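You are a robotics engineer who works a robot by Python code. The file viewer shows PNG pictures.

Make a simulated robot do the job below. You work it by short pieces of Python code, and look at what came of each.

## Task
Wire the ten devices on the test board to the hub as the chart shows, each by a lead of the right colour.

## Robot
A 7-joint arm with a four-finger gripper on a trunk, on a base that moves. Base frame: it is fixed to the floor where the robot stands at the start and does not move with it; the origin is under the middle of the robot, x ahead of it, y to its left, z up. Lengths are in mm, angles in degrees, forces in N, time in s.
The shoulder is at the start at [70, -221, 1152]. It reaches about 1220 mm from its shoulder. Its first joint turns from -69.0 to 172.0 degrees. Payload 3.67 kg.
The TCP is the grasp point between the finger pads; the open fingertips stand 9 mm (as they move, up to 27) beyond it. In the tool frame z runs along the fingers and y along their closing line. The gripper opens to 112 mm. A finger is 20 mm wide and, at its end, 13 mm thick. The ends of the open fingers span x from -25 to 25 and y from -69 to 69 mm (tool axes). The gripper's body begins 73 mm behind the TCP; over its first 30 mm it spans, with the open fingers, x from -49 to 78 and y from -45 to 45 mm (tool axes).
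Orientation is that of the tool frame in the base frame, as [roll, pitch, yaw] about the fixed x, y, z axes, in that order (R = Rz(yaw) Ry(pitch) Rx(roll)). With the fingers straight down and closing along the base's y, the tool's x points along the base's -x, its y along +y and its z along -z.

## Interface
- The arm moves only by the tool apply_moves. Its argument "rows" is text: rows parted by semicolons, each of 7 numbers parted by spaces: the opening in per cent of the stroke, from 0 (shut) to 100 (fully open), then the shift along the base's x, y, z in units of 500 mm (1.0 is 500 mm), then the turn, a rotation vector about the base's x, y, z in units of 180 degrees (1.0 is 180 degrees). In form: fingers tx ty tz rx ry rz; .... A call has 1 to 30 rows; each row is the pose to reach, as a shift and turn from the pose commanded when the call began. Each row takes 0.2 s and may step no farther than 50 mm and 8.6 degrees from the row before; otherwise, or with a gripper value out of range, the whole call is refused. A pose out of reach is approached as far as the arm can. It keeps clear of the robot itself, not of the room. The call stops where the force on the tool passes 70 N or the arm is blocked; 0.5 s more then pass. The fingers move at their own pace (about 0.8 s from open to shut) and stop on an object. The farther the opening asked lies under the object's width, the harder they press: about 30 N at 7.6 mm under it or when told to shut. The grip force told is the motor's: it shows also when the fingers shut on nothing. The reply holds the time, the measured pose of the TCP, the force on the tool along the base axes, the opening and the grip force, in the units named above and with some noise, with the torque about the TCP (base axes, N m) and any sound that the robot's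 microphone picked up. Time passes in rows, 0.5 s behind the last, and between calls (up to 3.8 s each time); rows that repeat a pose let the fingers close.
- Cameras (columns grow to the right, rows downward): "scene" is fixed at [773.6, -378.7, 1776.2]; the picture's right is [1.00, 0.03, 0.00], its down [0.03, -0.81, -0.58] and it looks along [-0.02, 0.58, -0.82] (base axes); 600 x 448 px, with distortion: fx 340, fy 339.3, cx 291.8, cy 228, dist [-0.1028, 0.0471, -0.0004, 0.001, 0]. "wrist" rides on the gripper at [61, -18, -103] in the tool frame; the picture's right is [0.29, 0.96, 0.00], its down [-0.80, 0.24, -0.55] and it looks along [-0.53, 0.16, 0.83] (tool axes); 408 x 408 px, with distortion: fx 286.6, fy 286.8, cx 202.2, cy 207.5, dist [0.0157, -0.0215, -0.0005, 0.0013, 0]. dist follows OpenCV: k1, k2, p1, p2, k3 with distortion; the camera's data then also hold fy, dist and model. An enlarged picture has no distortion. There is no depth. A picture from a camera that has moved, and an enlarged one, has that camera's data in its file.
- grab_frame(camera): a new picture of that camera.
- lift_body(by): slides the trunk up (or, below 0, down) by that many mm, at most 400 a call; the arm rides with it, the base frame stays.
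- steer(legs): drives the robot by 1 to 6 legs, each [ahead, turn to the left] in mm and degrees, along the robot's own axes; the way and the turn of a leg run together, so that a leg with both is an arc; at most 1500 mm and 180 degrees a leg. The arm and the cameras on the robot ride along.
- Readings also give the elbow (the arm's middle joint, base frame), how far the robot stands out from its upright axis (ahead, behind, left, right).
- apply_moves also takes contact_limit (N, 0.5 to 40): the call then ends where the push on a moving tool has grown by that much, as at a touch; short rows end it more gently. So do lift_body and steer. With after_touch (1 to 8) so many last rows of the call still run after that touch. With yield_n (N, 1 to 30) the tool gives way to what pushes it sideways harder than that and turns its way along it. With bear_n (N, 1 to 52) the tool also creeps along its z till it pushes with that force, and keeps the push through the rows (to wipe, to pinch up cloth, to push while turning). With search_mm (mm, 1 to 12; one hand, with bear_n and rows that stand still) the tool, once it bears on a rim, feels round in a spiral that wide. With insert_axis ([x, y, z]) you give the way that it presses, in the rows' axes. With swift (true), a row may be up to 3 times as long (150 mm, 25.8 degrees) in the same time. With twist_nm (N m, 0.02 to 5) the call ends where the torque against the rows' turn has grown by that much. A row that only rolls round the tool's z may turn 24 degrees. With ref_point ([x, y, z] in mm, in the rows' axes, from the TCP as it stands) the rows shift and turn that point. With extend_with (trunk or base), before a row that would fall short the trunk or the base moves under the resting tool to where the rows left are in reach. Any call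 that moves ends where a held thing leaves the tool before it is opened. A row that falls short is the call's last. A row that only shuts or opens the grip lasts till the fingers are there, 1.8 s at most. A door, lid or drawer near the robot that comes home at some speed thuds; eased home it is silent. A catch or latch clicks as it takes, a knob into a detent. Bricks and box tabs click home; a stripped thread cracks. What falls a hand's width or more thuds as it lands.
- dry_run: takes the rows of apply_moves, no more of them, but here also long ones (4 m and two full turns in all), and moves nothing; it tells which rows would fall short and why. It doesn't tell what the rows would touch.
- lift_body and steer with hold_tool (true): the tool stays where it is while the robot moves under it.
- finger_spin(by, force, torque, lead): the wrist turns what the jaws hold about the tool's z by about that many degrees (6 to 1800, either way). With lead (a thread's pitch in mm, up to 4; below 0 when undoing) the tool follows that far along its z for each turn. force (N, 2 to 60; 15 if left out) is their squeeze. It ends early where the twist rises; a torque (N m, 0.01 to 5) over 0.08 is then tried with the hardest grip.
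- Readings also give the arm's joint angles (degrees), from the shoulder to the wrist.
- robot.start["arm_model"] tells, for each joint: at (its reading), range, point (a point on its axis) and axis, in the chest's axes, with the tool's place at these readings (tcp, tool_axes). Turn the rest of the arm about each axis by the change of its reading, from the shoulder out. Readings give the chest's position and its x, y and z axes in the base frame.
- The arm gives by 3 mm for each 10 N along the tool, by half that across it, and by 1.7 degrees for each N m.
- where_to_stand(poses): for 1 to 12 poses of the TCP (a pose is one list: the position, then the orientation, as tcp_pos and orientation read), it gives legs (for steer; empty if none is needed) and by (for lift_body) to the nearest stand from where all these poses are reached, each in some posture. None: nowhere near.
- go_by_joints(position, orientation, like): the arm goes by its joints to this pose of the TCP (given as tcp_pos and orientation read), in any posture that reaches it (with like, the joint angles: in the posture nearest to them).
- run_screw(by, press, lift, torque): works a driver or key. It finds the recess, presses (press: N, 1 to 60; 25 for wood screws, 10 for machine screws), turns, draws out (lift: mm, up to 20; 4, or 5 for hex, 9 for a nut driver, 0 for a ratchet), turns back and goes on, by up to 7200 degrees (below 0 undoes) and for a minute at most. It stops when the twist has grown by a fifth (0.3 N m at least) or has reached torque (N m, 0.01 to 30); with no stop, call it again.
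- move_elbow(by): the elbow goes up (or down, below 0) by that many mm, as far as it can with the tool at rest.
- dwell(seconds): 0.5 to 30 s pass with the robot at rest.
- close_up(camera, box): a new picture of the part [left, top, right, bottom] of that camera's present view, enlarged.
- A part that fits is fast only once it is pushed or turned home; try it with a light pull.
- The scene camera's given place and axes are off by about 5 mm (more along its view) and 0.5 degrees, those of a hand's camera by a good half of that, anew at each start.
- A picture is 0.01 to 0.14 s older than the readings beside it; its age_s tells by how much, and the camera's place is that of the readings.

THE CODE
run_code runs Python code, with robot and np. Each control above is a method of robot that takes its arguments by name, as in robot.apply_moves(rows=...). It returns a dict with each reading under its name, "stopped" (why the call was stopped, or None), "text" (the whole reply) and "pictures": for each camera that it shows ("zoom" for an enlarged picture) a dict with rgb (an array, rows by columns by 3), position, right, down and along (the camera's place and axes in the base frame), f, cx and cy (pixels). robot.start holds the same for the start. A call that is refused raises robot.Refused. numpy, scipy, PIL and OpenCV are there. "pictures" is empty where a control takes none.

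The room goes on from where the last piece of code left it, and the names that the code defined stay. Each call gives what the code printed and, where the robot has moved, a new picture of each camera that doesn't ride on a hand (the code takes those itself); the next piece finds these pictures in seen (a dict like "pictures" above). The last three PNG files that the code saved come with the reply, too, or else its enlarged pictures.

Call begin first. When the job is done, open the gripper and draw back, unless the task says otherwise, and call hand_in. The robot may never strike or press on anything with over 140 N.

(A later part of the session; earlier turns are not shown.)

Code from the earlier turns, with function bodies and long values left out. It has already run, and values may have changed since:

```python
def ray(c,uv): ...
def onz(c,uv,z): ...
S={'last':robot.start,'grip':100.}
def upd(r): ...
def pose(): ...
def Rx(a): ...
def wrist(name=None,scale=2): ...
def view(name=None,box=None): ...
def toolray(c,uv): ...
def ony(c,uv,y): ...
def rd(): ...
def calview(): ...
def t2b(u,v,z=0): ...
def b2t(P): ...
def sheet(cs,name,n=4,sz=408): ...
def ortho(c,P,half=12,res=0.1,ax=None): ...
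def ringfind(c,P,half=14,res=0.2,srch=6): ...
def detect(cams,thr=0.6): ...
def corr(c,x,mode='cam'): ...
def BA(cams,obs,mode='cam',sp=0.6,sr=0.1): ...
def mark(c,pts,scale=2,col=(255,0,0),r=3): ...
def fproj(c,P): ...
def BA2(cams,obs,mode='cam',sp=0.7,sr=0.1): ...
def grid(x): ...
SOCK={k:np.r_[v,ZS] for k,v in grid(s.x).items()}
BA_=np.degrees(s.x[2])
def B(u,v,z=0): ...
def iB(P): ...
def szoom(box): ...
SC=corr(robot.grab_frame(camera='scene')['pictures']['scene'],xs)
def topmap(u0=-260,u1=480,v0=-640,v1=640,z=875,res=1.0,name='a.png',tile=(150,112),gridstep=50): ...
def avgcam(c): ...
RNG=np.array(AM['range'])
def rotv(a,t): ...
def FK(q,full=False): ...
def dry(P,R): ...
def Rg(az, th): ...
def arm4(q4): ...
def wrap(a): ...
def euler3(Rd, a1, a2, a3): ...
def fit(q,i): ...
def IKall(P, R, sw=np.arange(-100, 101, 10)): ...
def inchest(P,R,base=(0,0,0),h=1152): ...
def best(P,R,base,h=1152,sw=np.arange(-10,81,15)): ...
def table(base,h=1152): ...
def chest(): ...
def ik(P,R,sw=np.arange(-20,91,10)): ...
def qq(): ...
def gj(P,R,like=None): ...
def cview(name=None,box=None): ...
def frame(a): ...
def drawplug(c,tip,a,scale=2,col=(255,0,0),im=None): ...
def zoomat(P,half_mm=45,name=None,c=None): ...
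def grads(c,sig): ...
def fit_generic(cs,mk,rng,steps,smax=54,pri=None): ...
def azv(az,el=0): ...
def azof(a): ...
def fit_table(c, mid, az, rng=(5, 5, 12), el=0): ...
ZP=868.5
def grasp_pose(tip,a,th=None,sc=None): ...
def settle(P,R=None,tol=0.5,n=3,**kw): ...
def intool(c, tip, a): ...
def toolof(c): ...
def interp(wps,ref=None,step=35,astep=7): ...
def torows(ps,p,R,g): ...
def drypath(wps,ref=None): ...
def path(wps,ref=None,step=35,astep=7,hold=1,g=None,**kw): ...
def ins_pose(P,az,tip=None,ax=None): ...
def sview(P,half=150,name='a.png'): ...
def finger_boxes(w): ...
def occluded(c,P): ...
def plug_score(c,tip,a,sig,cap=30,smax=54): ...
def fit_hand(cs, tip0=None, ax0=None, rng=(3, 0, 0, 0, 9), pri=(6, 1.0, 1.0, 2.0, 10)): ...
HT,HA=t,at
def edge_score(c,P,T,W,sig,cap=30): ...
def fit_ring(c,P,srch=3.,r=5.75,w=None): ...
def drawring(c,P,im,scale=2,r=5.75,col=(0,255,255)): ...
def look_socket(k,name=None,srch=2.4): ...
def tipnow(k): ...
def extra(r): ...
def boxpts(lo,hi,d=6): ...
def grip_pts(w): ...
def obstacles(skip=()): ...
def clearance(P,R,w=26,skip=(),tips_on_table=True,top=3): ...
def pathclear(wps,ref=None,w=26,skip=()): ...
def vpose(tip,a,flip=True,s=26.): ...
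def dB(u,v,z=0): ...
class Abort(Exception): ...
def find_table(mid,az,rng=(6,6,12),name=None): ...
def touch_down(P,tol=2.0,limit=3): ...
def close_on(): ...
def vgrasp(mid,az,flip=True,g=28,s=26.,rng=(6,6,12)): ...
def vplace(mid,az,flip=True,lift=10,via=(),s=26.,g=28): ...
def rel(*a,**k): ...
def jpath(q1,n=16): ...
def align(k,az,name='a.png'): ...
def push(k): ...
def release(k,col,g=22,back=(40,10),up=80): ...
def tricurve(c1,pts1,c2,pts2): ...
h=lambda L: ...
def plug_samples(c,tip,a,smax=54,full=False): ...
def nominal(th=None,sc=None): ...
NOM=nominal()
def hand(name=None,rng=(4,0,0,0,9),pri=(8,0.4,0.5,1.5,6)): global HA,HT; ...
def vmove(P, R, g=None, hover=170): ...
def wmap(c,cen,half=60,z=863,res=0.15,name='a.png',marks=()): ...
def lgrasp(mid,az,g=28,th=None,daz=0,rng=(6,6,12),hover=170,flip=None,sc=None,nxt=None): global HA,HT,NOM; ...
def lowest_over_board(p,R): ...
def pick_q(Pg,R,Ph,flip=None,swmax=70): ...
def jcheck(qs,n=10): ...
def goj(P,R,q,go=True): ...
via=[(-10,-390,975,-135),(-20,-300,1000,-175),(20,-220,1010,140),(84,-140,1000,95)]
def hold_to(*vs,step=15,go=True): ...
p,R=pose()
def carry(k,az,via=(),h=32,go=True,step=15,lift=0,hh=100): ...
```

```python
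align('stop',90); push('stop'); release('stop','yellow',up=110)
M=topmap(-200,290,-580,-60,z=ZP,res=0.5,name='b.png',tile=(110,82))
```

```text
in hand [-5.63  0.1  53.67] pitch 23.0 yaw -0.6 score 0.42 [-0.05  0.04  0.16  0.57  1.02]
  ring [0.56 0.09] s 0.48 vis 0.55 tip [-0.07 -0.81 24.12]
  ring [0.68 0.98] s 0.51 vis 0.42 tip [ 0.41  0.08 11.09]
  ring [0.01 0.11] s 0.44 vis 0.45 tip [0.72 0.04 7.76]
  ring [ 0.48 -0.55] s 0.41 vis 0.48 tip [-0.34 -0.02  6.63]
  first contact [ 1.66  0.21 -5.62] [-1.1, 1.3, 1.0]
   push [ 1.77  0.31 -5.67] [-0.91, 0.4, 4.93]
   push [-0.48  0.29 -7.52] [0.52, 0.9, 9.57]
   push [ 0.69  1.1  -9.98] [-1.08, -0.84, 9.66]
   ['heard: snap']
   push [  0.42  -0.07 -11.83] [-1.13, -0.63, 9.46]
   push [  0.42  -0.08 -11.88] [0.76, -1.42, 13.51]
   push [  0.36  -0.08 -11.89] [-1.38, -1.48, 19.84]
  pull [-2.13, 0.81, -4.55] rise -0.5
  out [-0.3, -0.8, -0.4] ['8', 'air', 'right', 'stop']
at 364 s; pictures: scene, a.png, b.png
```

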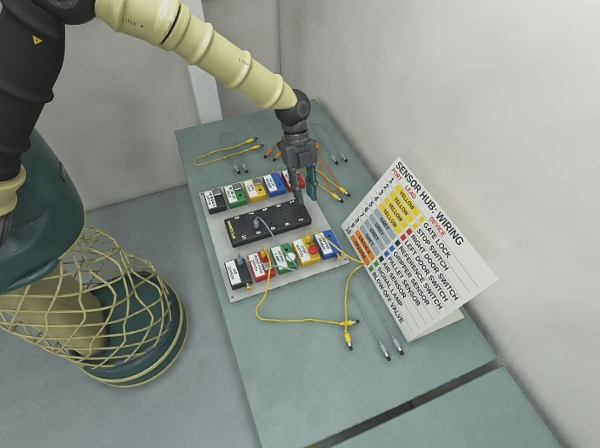

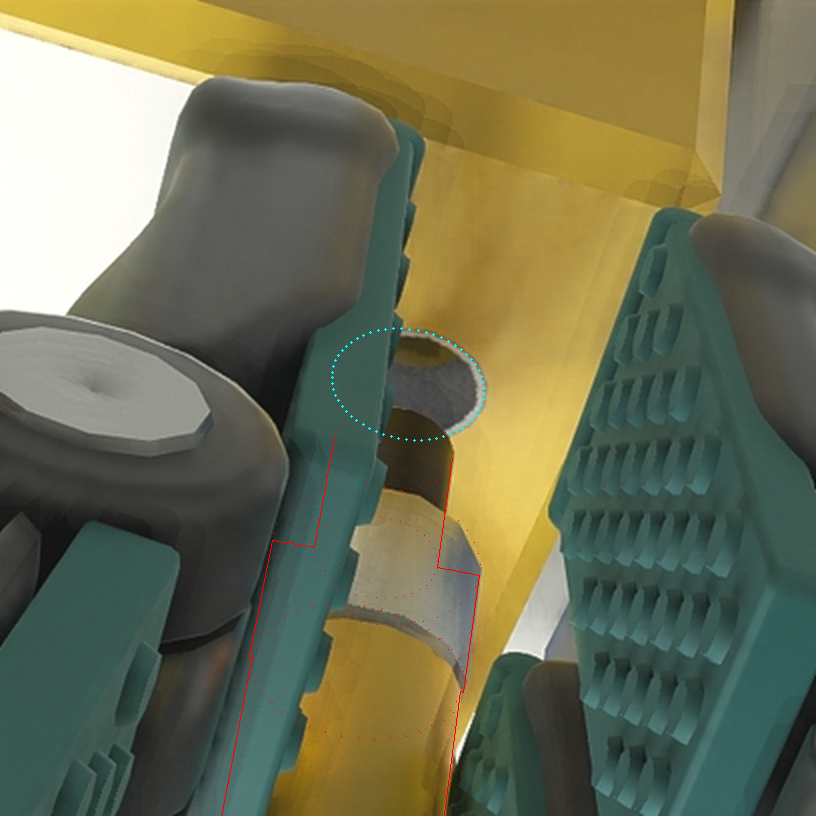

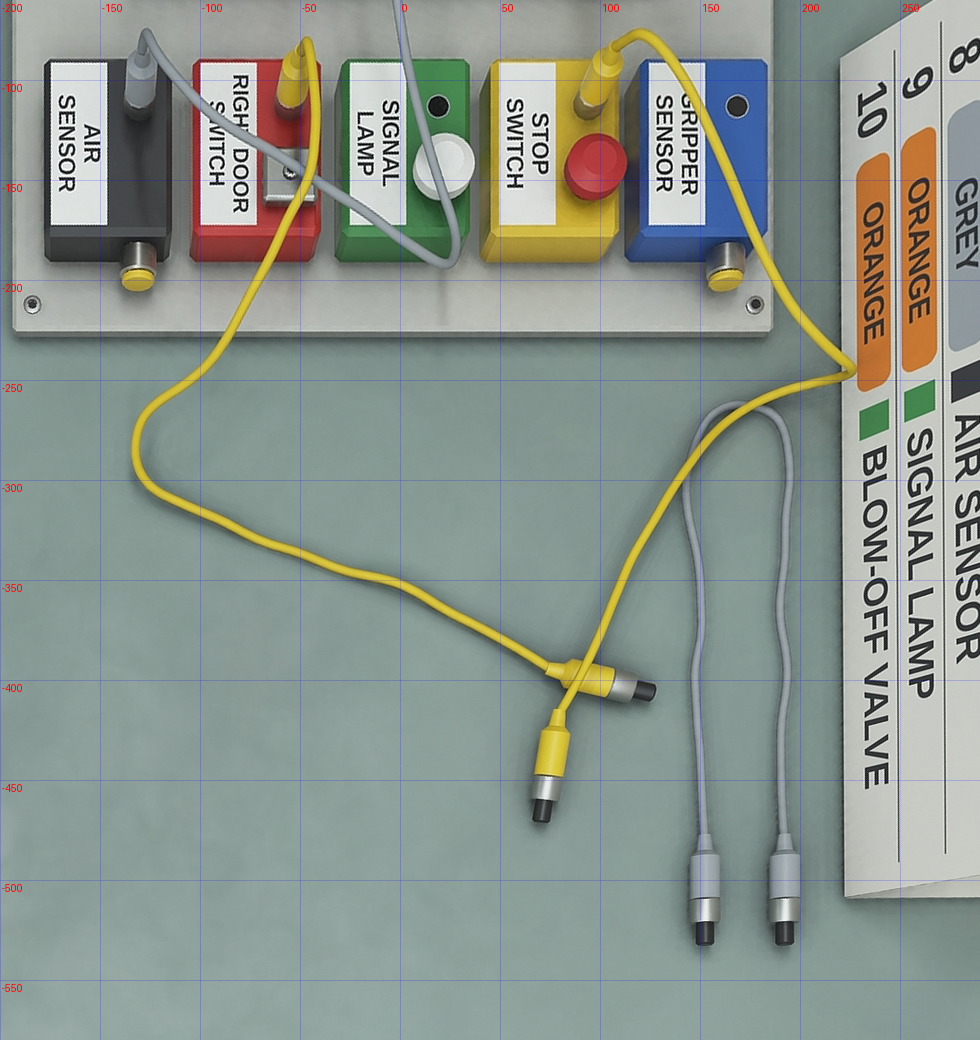

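```python
path([(B(0,-300,1100),Rg(150,90))],g=28)
lgrasp(B(74,-445,ZP),-99,th=25,sc=33,flip=False); print(qq())
```

```text
clear [(13.7, 'table', 'knuckle'), (30.4, 'plugtop stop', 'wrist'), (34.5, 'button', 'wrist')]
  margin 30 swivel 30
  joint path: clear (140.7, 'chart', 'body') low over board 1065, trunk 887 (0, 0) [125.  34.  13.  84. -99. -88. -43.]
  plug [  71.52 -468.18] az -95.9 score 0.42 [-1.68 -0.18  3.11]
  touch [ 0.12 -0.41 -0.76] True
  grip 15.5 29.5
  in hand [-7.45  0.13 59.32] pitch 17.1 yaw -1.6 score 0.36 [ 2.54  0.2   0.93  1.66 -7.85]
[113.3  29.9   9.7  81.3 -99.4 -78.6 -35.3]
at 383 s; pictures: scene, a.png, b.png
```

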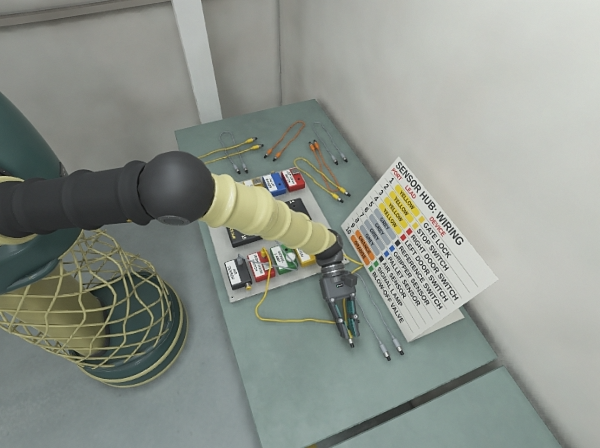

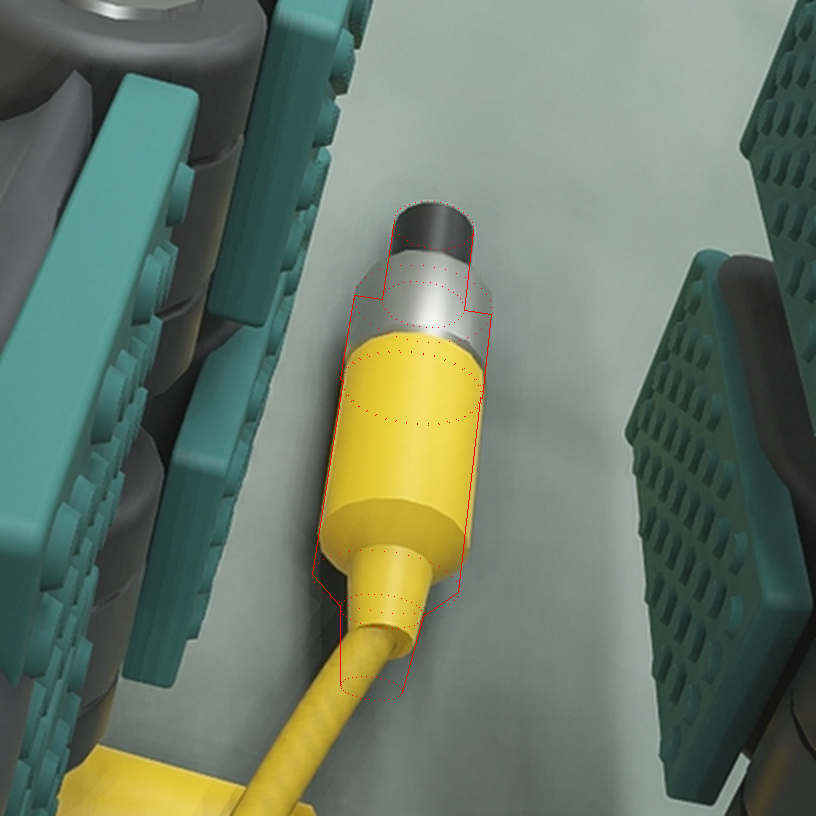

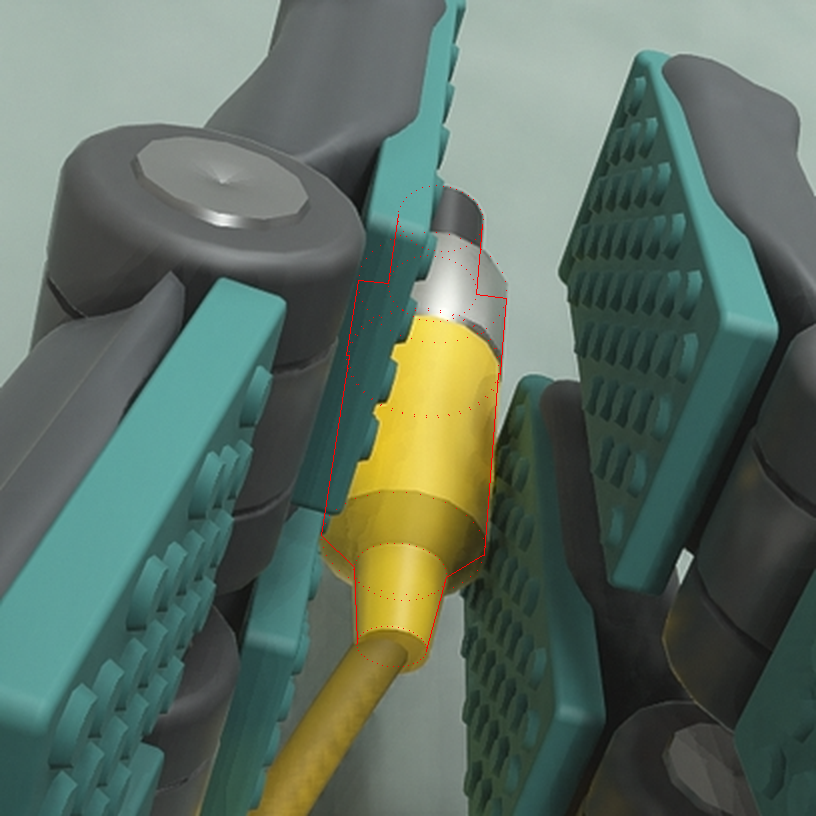

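```python
def hand2(name='a.png',name2='b.png',pri=(8,2.,1.,3,10),rng=(3,1,0,0,6)):
    global HT,HA,NOM
    p,R=pose(); c=zoomat(p+R@(HT-HA*25),38); s=sview(p+R@(HT-HA*25),30,None)
    t,at,sc,x,tip,a=fit_hand([c,s],HT,HA,rng,pri); print('  in hand2',t,'pitch %.1f yaw %.1f score %.2f'%(np.degrees(np.arctan2(at[0],at[2])),np.degrees(at[1]),sc),x)
    drawplug(c,tip,a).save(name); uv=fproj(s,tip-a*25)[0]*4
    drawplug(s,tip,a,4).crop((uv[0]-350,uv[1]-350,uv[0]+350,uv[1]+350)).save(name2)
    HT,HA=t,at; NOM=(t,at)
p,R=pose()
hold_to((p+[0,0,45],R),(50,-400,985,-135),(40,-340,1005,-200))
hand(pri=(8,2,1.5,3,10),rng=(4,1,0,0,12)); hand2()
s1=sview(B(60,-280,900),230,'c.png')
```

```text
every row is in reach (60.2, 'table', 'knuckle')
  q [148.6  63.5  17.7 103.7 -83.5 -57.3  51.3] F [-0.3, -0.9, 0.0]
  in hand [-6.52 -0.15 57.73] pitch 17.0 yaw -1.6 score 0.38 [ 1.49  1.65  0.62  1.65 -7.98]
  in hand2 [-6.31 -0.27 57.42] pitch 17.1 yaw -1.8 score 0.31 [-0.23  0.26 -0.04  0.15  0.06]
at 392 s; pictures: scene, a.png, b.png, c.png
```

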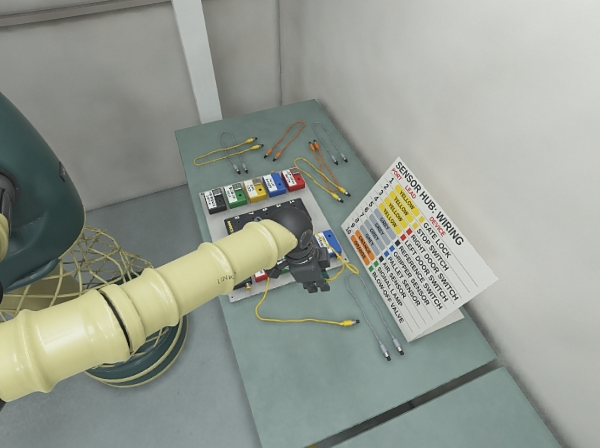

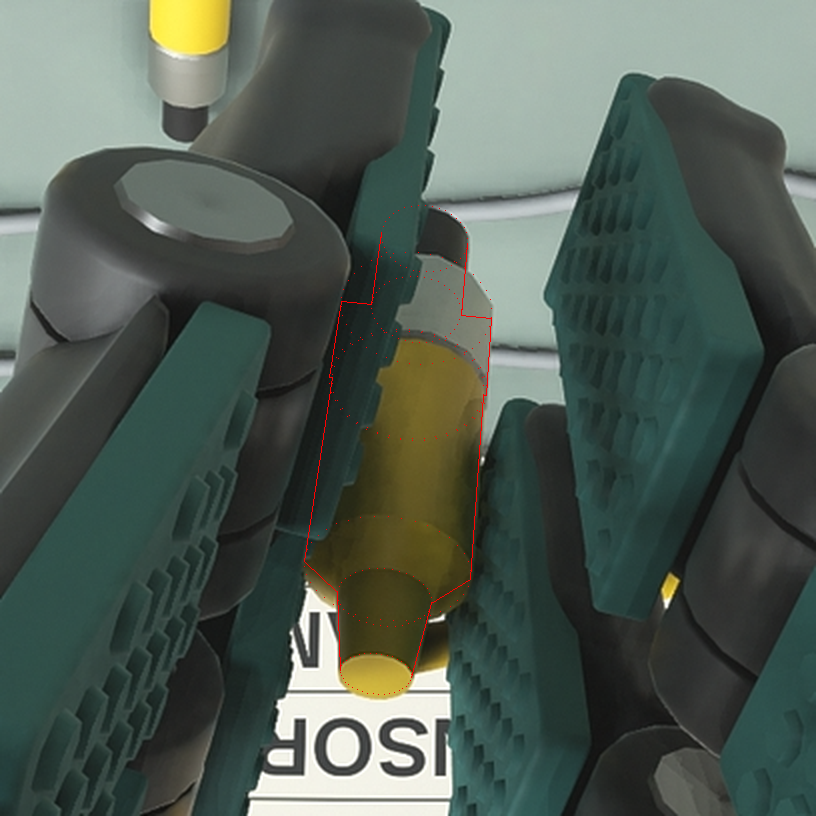

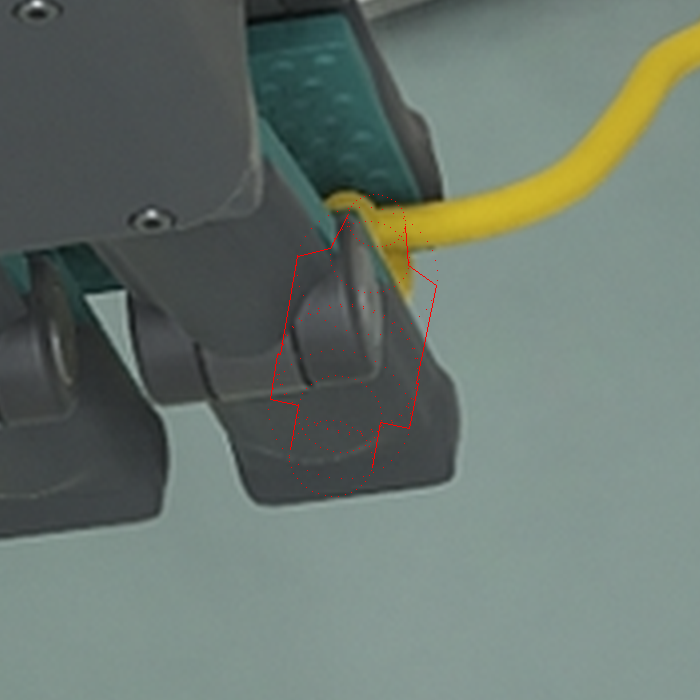

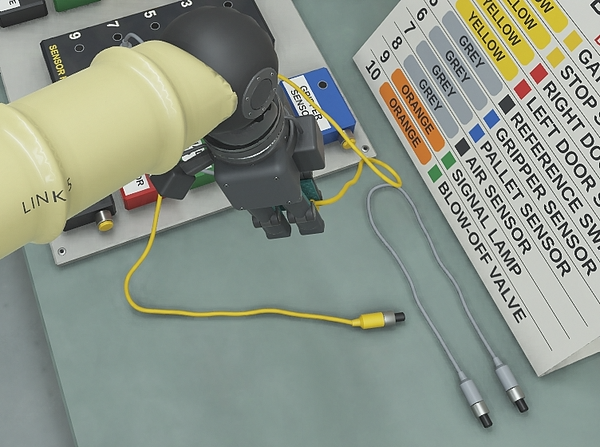

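```python
hold_to((80,-240,1015,125),(110,-120,1015,100),(100,-20,1005,90))
s1=sview(B(110,-120,920),200,'a.png'); hand2('b.png','c.png')
```

```text
every row is in reach (83.2, 'plugtop stop', 'tip')
  q [128.6  20.9  30.8  90.9 -61.7 -66.2 137.2] F [0.6, 0.0, 0.2]
  in hand2 [-5.38 -0.66 54.84] pitch 15.7 yaw -1.7 score 0.41 [-2.19  2.45 -0.5  -0.06 -1.35]
at 399 s; pictures: scene, a.png, b.png, c.png
```

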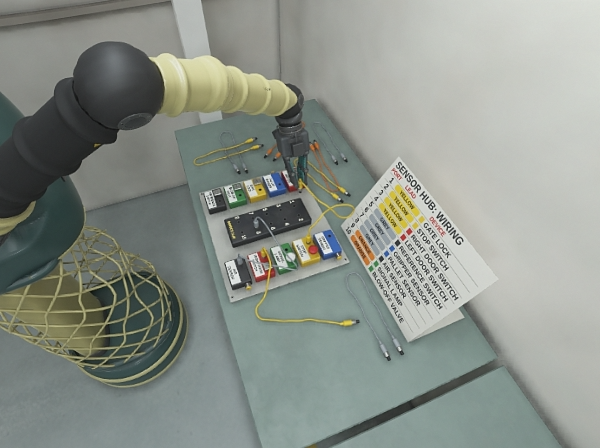

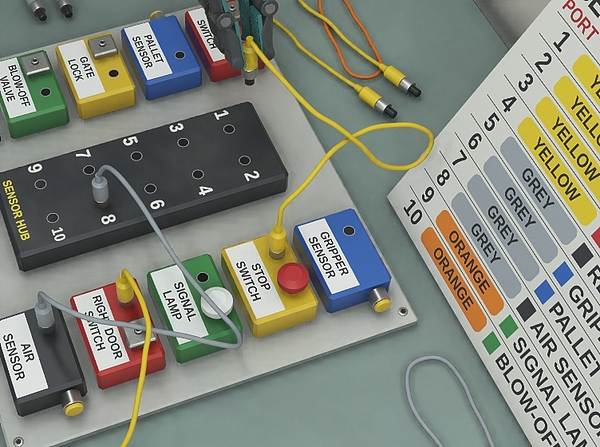

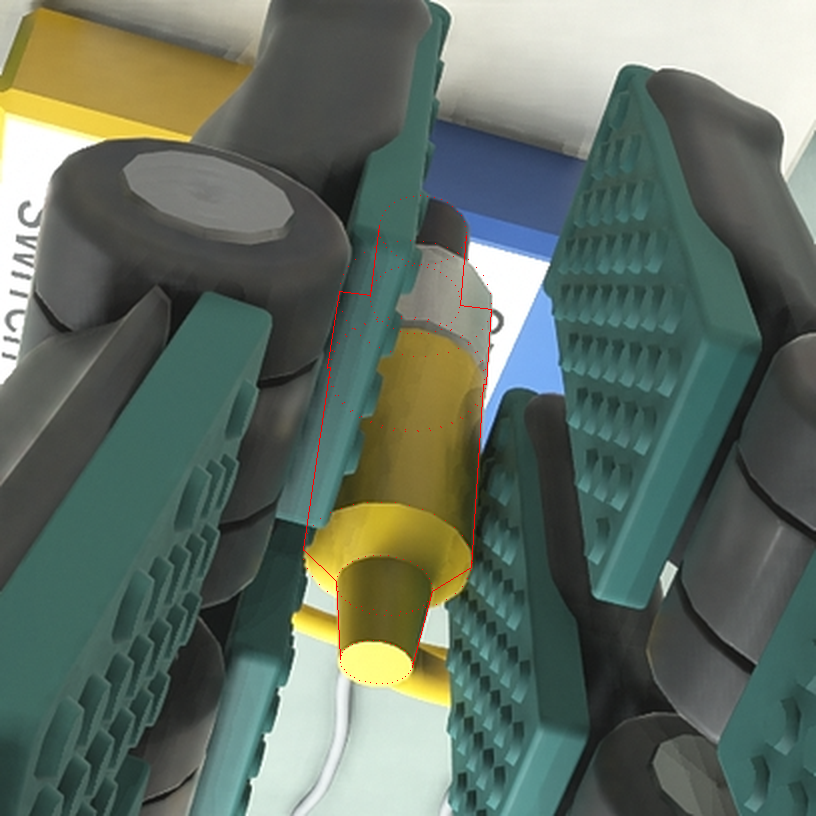

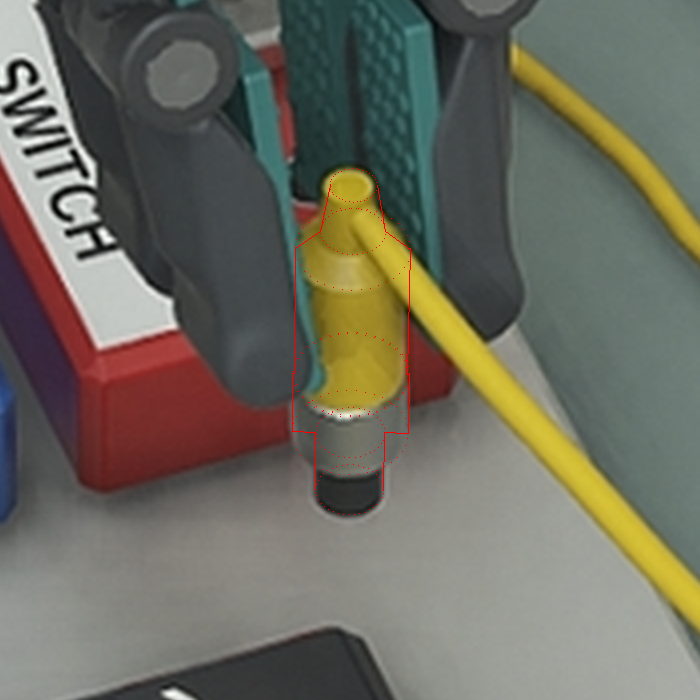

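```python
carry('2',90,h=20)
hand2('a.png','b.png',pri=(8,3,1.5,3,10),rng=(2,2,0,0,3))
s1=sview(B(110,-70,920),150,'c.png')
```

```text
every row is in reach | path (38.4, 'hub', 'tip') | final [(8.3, 'hub', 'tip'), (41.3, 'plate', 'tip'), (80.9, 'table', 'knuckle'), (82.7, 'dev', 'tip')]
  q [122.8  21.   29.6  91.6 -65.1 -59.7 141. ] F [0.9, -0.3, 0.4]
  in hand2 [-5.4  -0.44 54.55] pitch 15.4 yaw -1.4 score 0.40 [-0.29  0.24 -0.02 -0.37 -0.3 ]
at 401 s; pictures: scene, a.png, b.png, c.png
```

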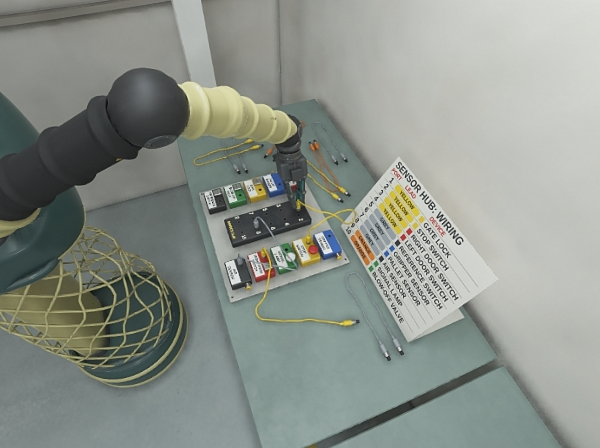

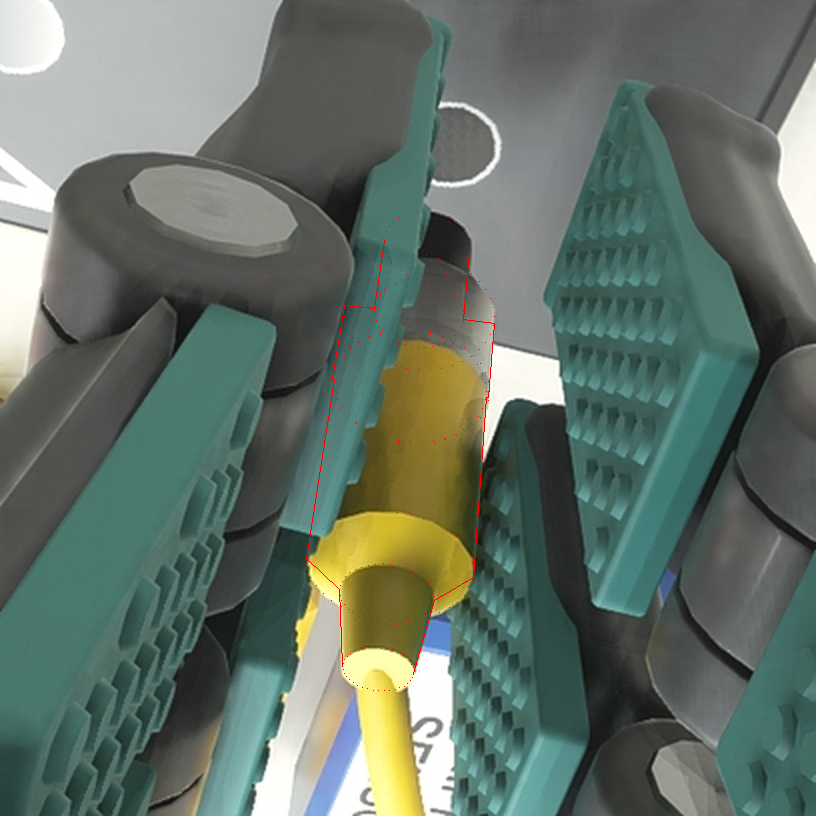

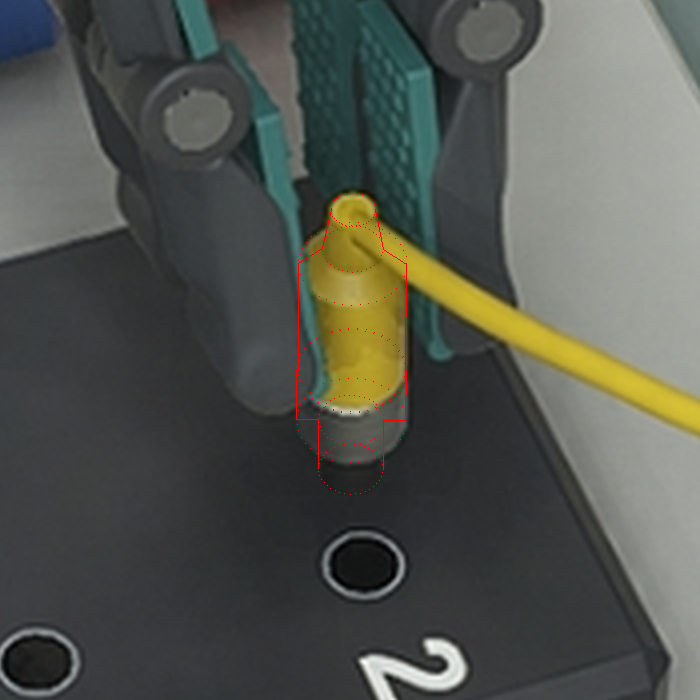

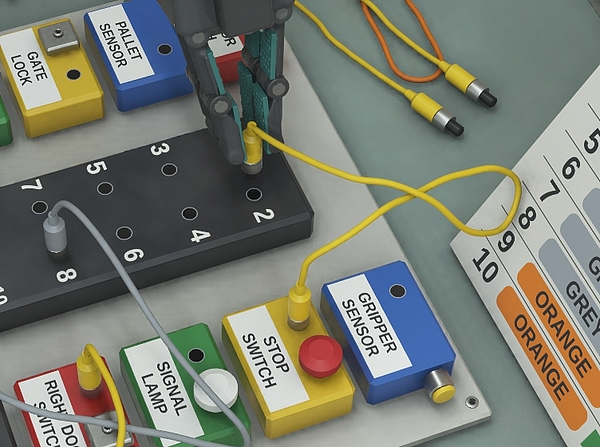

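```python
align('2',90); push('2'); release('2','yellow',up=110)
M=topmap(-200,290,-580,60,z=ZP,res=0.6,name='b.png',tile=(130,97))
```

```text
in hand [-5.33 -0.52 54.4 ] pitch 15.5 yaw -1.5 score 0.43 [-0.12  0.09 -0.01  0.1   0.02]
  ring [0.1  0.01] s 0.68 vis 0.55 tip [-0.86 -0.05 22.81]
  ring [0.23 0.78] s 0.69 vis 0.43 tip [ 0.21  0.04 12.57]
  ring [-0.34  0.09] s 0.52 vis 0.47 tip [-0.13  0.65  7.85]
  first contact [-0.54  0.22 -5.23] [-0.5, -3.4, 0.9]
   push [-0.55  0.25 -5.23] [-1.39, -1.48, 5.63]
   push [-0.46  0.92 -6.46] [-0.98, -2.29, 9.23]
   push [-0.46  0.62 -9.36] [-1.22, -1.82, 8.85]
   ['heard: snap']
   push [  0.24   0.22 -10.56] [-0.66, -1.82, 10.82]
   push [  0.51   0.33 -10.62] [-0.38, -1.88, 15.83]
  pull [-2.48, -0.93, -4.67] rise 0.1
  out [0.0, -0.2, -0.4] ['2', '8', 'air', 'right', 'stop']
at 421 s; pictures: scene, a.png, b.png
```

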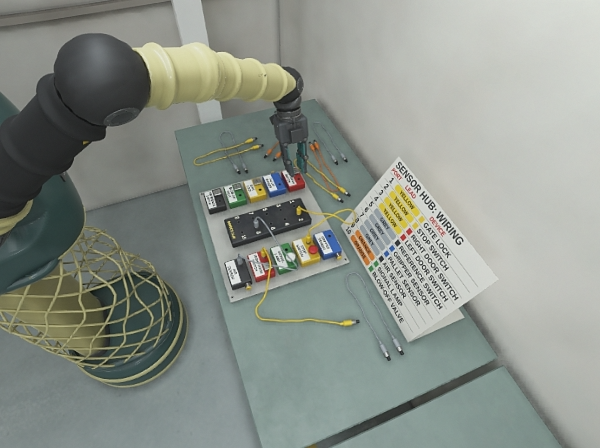

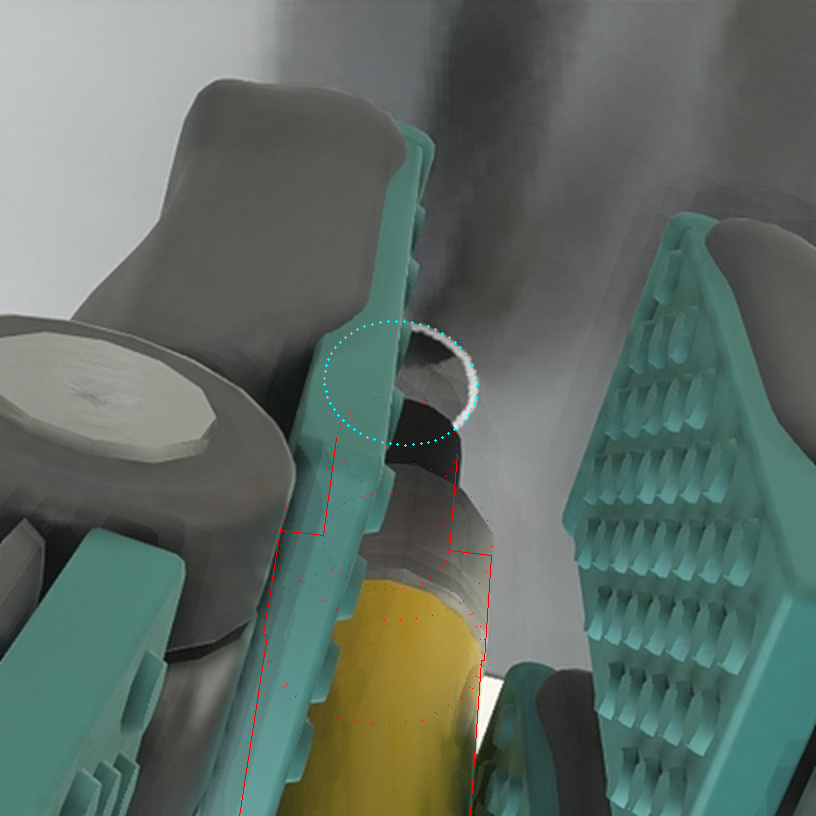

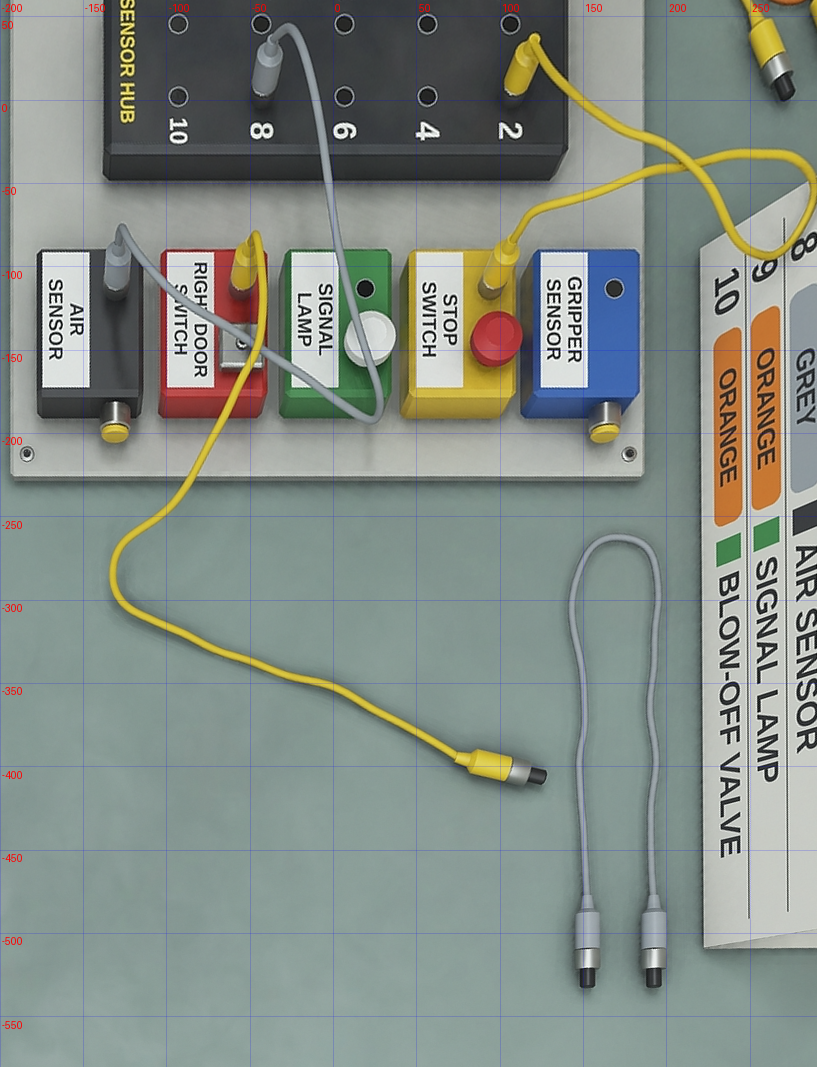

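```python
s=robot.grab_frame(camera='scene')['pictures']['scene']
for uv in [(62,218),(120,204),(185,190)]: print(iB(onz(SC,uv,0)))
def bb(u,v,hd=0): b=B(u,v); return (b[0],b[1],BA_+hd)
def marg(P,R,base,h=1240):
    out=[]
    for f in (False,True):
        s=[o for o in IKall(*inchest(P,R,base,h),sw=np.arange(-20,81,20)) if o[2][1]<90 and (o[2][5]>0)==f]
        out.append('%2d'%s[0][0] if s else ' -')
    return '/'.join(out)
T0_,A0_=nominal()
tests=[('lowD_R',grasp_pose(B(297,38,ZP)+azv(-65)*25,azv(-65))),('vertD_L',vpose(B(260,20,ZP),azv(-65))),('vertGD',vpose(B(372,180,ZP),azv(-90))),('lowGD',grasp_pose(B(333,175,ZP),azv(-90))),('lowOB',grasp_pose(B(302,335,ZP),azv(87))),('lowYC',grasp_pose(B(100,381,ZP),azv(3))),('lowGC',grasp_pose(B(-2,255,ZP),azv(-88))),('lowOA',grasp_pose(B(110,280,ZP),azv(-135)))]
tests+=[('%s%d'%(k,az),ins_pose(SOCK[k],az,T0_,A0_)) for k,az in (('left',-90),('left',180),('gate',-90),('ref',-90),('4',90),('4',180),('1',180),('5',90),('10',-90),('10',180),('9',90))]
print(' '*16,' '.join('%8s'%n for n,_ in tests))
for b in ((-738,189,0),(-620,189,0),(-620,350,0),(-620,500,0),(-700,500,0),(-620,650,0),(-620,650,-25),(-680,350,0)):
    print('%-16s'%str(b),' '.join('%8s'%marg(P,R,bb(*b)) for n,(P,R) in tests))
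```

```text
[-1162.38  1190.36     0.  ]
[-762.49 1170.29    0.  ]
[-304.03 1132.72    0.  ]
                   lowD_R  vertD_L   vertGD    lowGD    lowOB    lowYC    lowGC    lowOA  left-90  left180  gate-90   ref-90      490     4180     1180      590    10-90    10180      990
(-738, 189, 0)      21/21    39/39     -/ -     -/ -    15/15    11/31     1/ 1     -/ -    50/43    48/48    42/35    21/21    29/41    30/30    38/38    24/39    27/27    11/11    13/29
(-620, 189, 0)      21/21    50/50    28/28     -/ -    45/27    10/21     2/ -     -/ -    46/38    32/32    25/25     6/ 6    17/31    14/14    21/21    11/26    11/11     -/ -    10/13
(-620, 350, 0)      27/26    51/51    39/39    10/10    56/36     6/19     9/ -     1/ 1    47/45    29/29    26/26     7/ 7    26/29    17/17    22/22    22/22    19/19     0/ 0    10/10
(-620, 500, 0)      38/32    57/50    45/45    21/21    53/33     -/13    17/ 0    11/11    53/46    32/32    32/32    14/14    33/33    26/26    29/29    25/25    18/31    10/10    13/13
(-700, 500, 0)      36/37    53/46     -/ -     -/ -    33/31     -/22    18/ 4     3/ 2    53/43    43/42    43/43    24/24    41/41    36/33    40/32    35/36    40/40    18/18    23/23
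(-620, 650, 0)      39/38    56/47    40/40    31/31    38/26     -/12    29/ -    17/17    50/39    39/34    42/42    15/27    36/36    38/38    40/37    31/31    17/23    25/25    22/22
(-620, 650, -25)    27/36    28/28     -/ -     -/ -     -/ -     -/24    13/ 8     -/ -    44/36    54/21    53/41    37/37    48/48    50/22    53/18    46/46    47/35    33/33    33/33
(-680, 350, 0)      29/29    49/49    21/21     -/ -    47/33     5/26     7/ 4     -/ -    57/49    38/38    34/34    14/14    33/38    25/25    30/30    24/31    26/26     7/ 7    18/18
at 421 s; pictures: none, as the robot has not moved
```

```python
def base_now():
    c,Rc=chest(); return iB(c)[:2],azof(Rc[:,0])
def drive(u,v,hd=0):
    (u0,v0),h0=base_now(); d=np.hypot(u-u0,v-v0); az=np.degrees(np.arctan2(v-v0,u-u0))
    if v>v0+1 and abs(wrap(az-h0))>45 or abs(wrap(az-h0))>135: az=wrap(az+180); d=-d
    legs=[[0,float(wrap(az-h0))],[float(d),0]]; print(legs)
    r=upd(robot.steer(legs=legs)); print(r['stopped'])
    for i in range(2):
        e=wrap(hd-base_now()[1])
        if abs(e)>2: r=upd(robot.steer(legs=[[0,float(e)]])); print(r['stopped'])
    print(base_now(),r['stands out'])
wps=[(B(0,0,1150),Rg(150,90)),(B(-170,20,1200),Rg(180,90))]; print(drypath(wps)); path(wps); print(qq(),S['last']['stands out'],iB(S['last']['elbow']))
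drive(-650,550)
```

```text
every row is in reach
[144.9  49.2  49.  126.1 -60.  -75.6  63.8] [616.0, 280.0, 300.0, 691.0] [-406.43 -387.13 1521.2 ]
[[0, -107.12058850742463], [-372.30142911197737, 0]]
None
None
(array([-650.85,  547.96]), -0.5178174629642172) [617.0, 280.0, 300.0, 691.0]
at 436 s; pictures: scene
```

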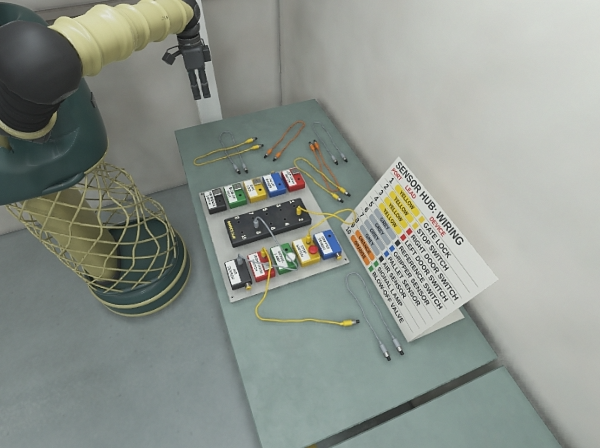

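```python
wps=[(B(-30,420,1130),Rg(-90,115))]; d=drypath(wps); print(d)
if 'every' in d: path(wps,g=100,hold=2)
c1=cview('a.png'); print(qq())
wps=[(B(200,200,1080),Rg(180,80))]; d=drypath(wps); print(d,pathclear(wps))
if 'every' in d: path(wps,hold=2)
c2=cview('b.png'); print(qq())
```

```text
every row is in reach
[120.7  53.3  64.1 120.5 -61.1 -59.3 -33.4]
every row is in reach (140.0, 'wall', 'wrist')
[118.9  36.3  45.2  75.8 -55.5 -81.2  23.8]
at 443 s; pictures: scene, a.png, b.png
```

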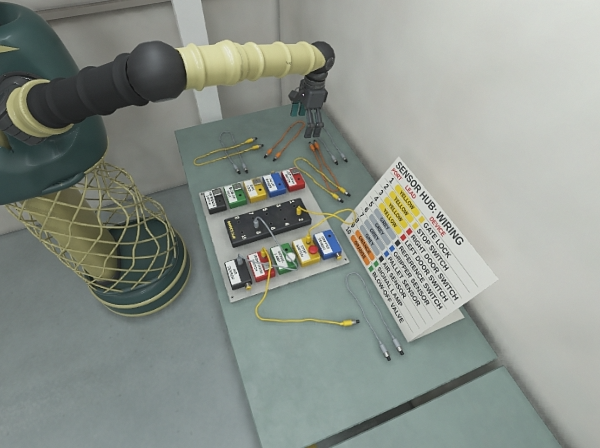

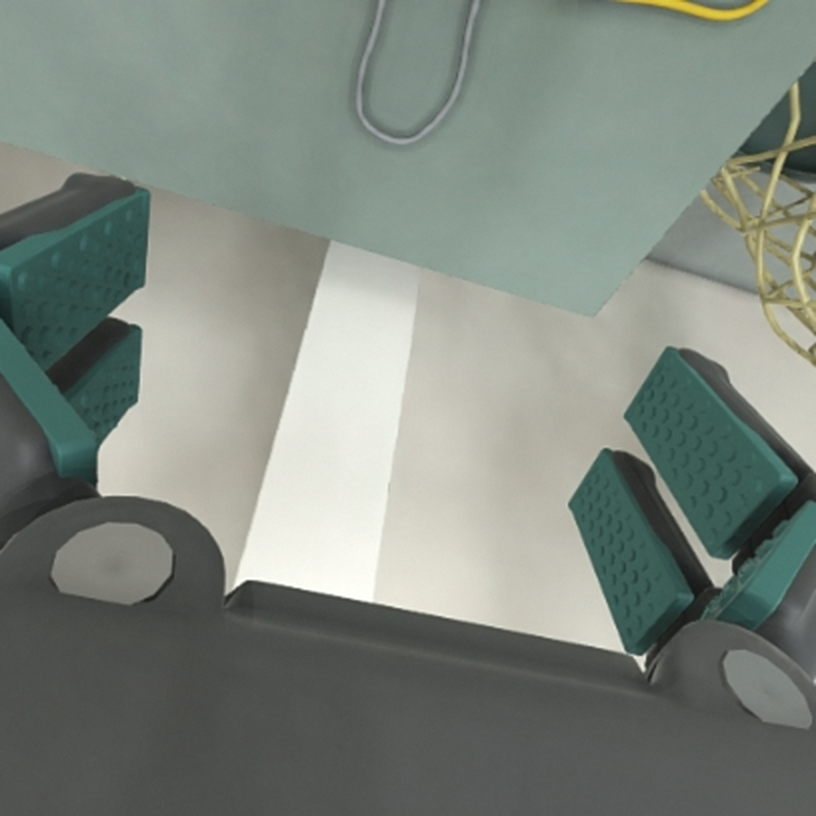

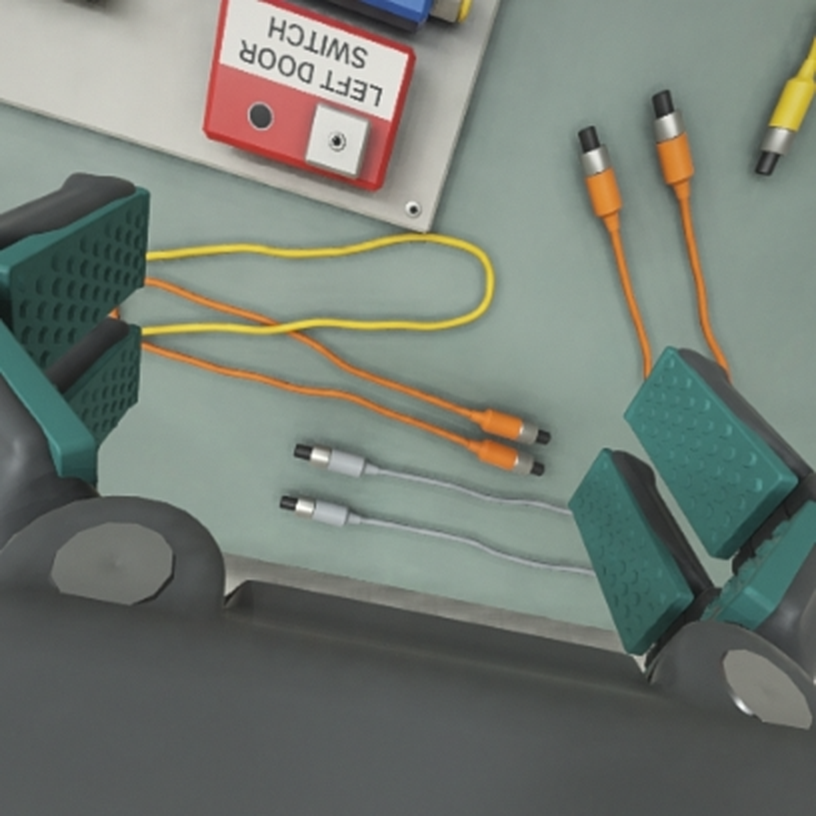

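```python
def vline(obs):
    A=[];b=[]
    for c,uv in obs:
        o,d=ray(c,uv); n=np.array([-d[1],d[0]]); n/=np.linalg.norm(n); A.append(n); b.append(n@o[:2])
    return iB(np.r_[np.linalg.lstsq(np.array(A),np.array(b),rcond=None)[0],0])[:2]
print(vline([(c1,(165,120)),(SC,(221,115))]),vline([(c1,(209,133)),(SC,(199,120))]))
for mid,az in (((297,38),-65),((260,20),-66)):
    P,R=grasp_pose(B(*mid,ZP)+azv(az)*25,azv(az)); print(clearance(P,R,31),[(int(o[0]),int(o[1]),o[2].round().astype(int).tolist()) for o in ik(P,R)][:2])
wps=[(B(250,60,1060),Rg(120,75))]; d=drypath(wps); print(d,pathclear(wps))
if 'every' in d and pathclear(wps)[0]>30: path(wps,hold=2)
c2=cview('b.png'); wmap(c2,(270,60),70,z=ZP,res=0.17)
```

```text
[  7.95 791.51] [-101.08  807.38]
[(12.0, 'table', 'knuckle'), (24.3, 'key', 'body'), (26.1, 'dev', 'body')] [(39, 20, [107, 17, 15, 76, -118, -67, -39]), (39, 30, [105, 23, 23, 76, -124, -73, -42])]
[(3.0, 'dev', 'body'), (3.0, 'key', 'wrist'), (12.0, 'table', 'knuckle')] [(42, 20, [109, 19, 13, 82, -120, -69, -35]), (38, 30, [107, 25, 22, 82, -126, -74, -39])]
every row is in reach (76.7, 'chart', 'box')
at 446 s; pictures: scene, b.png, a.png
```

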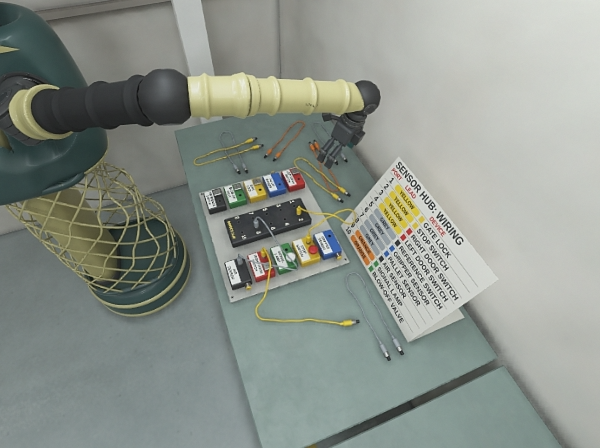

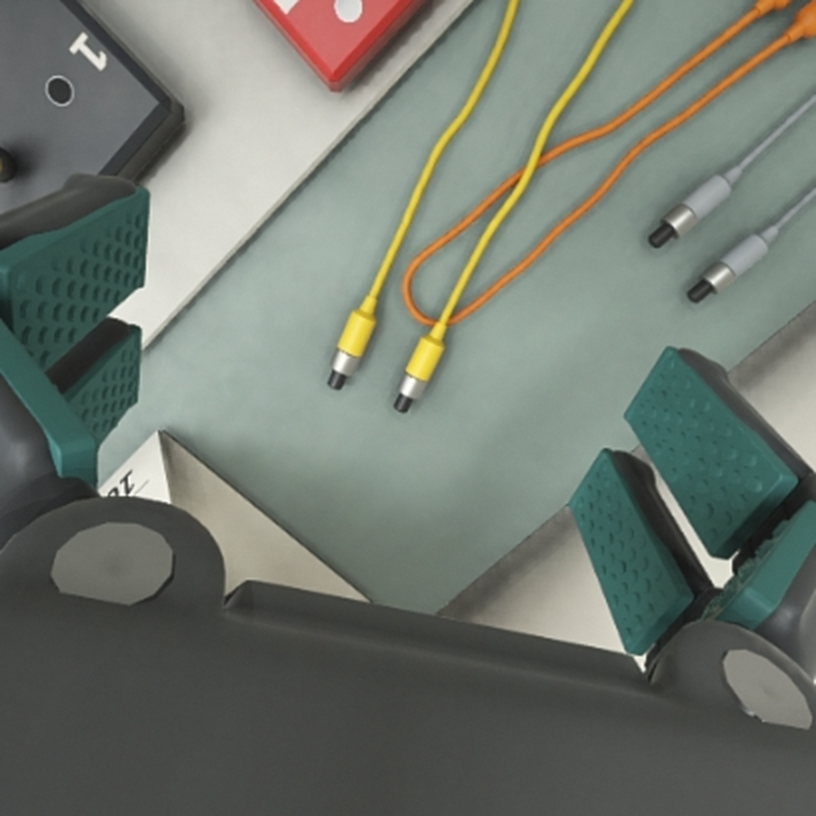

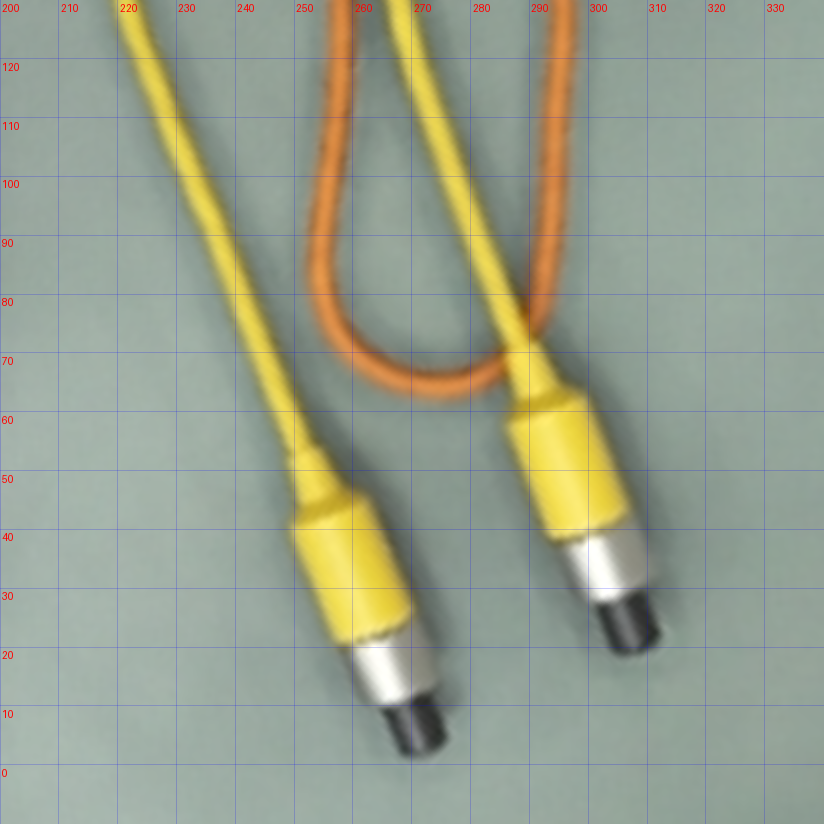

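```python
_obst=obstacles
def obstacles(skip=()): return _obst(skip)+[('post',(-120,770,0),(30,900,2500))]
path([(B(200,200,1100),Rg(150,85))],g=28)
lgrasp(B(262,26,ZP),-68,daz=-6,flip=False); print(qq())
carry('left',-90,via=[(240,70,975,-80)],lift=45,go=False)
```

```text
clear [(12.0, 'table', 'knuckle'), (12.6, 'key', 'body'), (13.5, 'dev', 'body')]
  margin 37 swivel 30
  joint path: clear (99.5, 'chart', 'tip') low over board 1031, trunk 919 (10, 0) [ 121.   24.   21.   84. -112.  -80.  -48.]
  plug [271.89   3.08] az -67.4 score 0.56 [-0.04  0.32  0.61]
  touch [ 0.2   0.95 -1.41] True
  grip 15.4 29.6
  in hand [-6.52  1.27 53.4 ] pitch 21.7 yaw 1.6 score 0.39 [-0.63  0.14 -0.03 -1.6  -0.29]
[ 109.2   18.1   15.5   78.6 -111.9  -73.5  -38.4]
   every row is in reach | path (9.5, 'chart', 'cam') | final [(9.6, 'dev', 'tip'), (19.9, 'key', 'tip'), (34.6, 'hub', 'tip'), (35.6, 'plate', 'tip')]
at 462 s; pictures: scene, a.png, b.png
```

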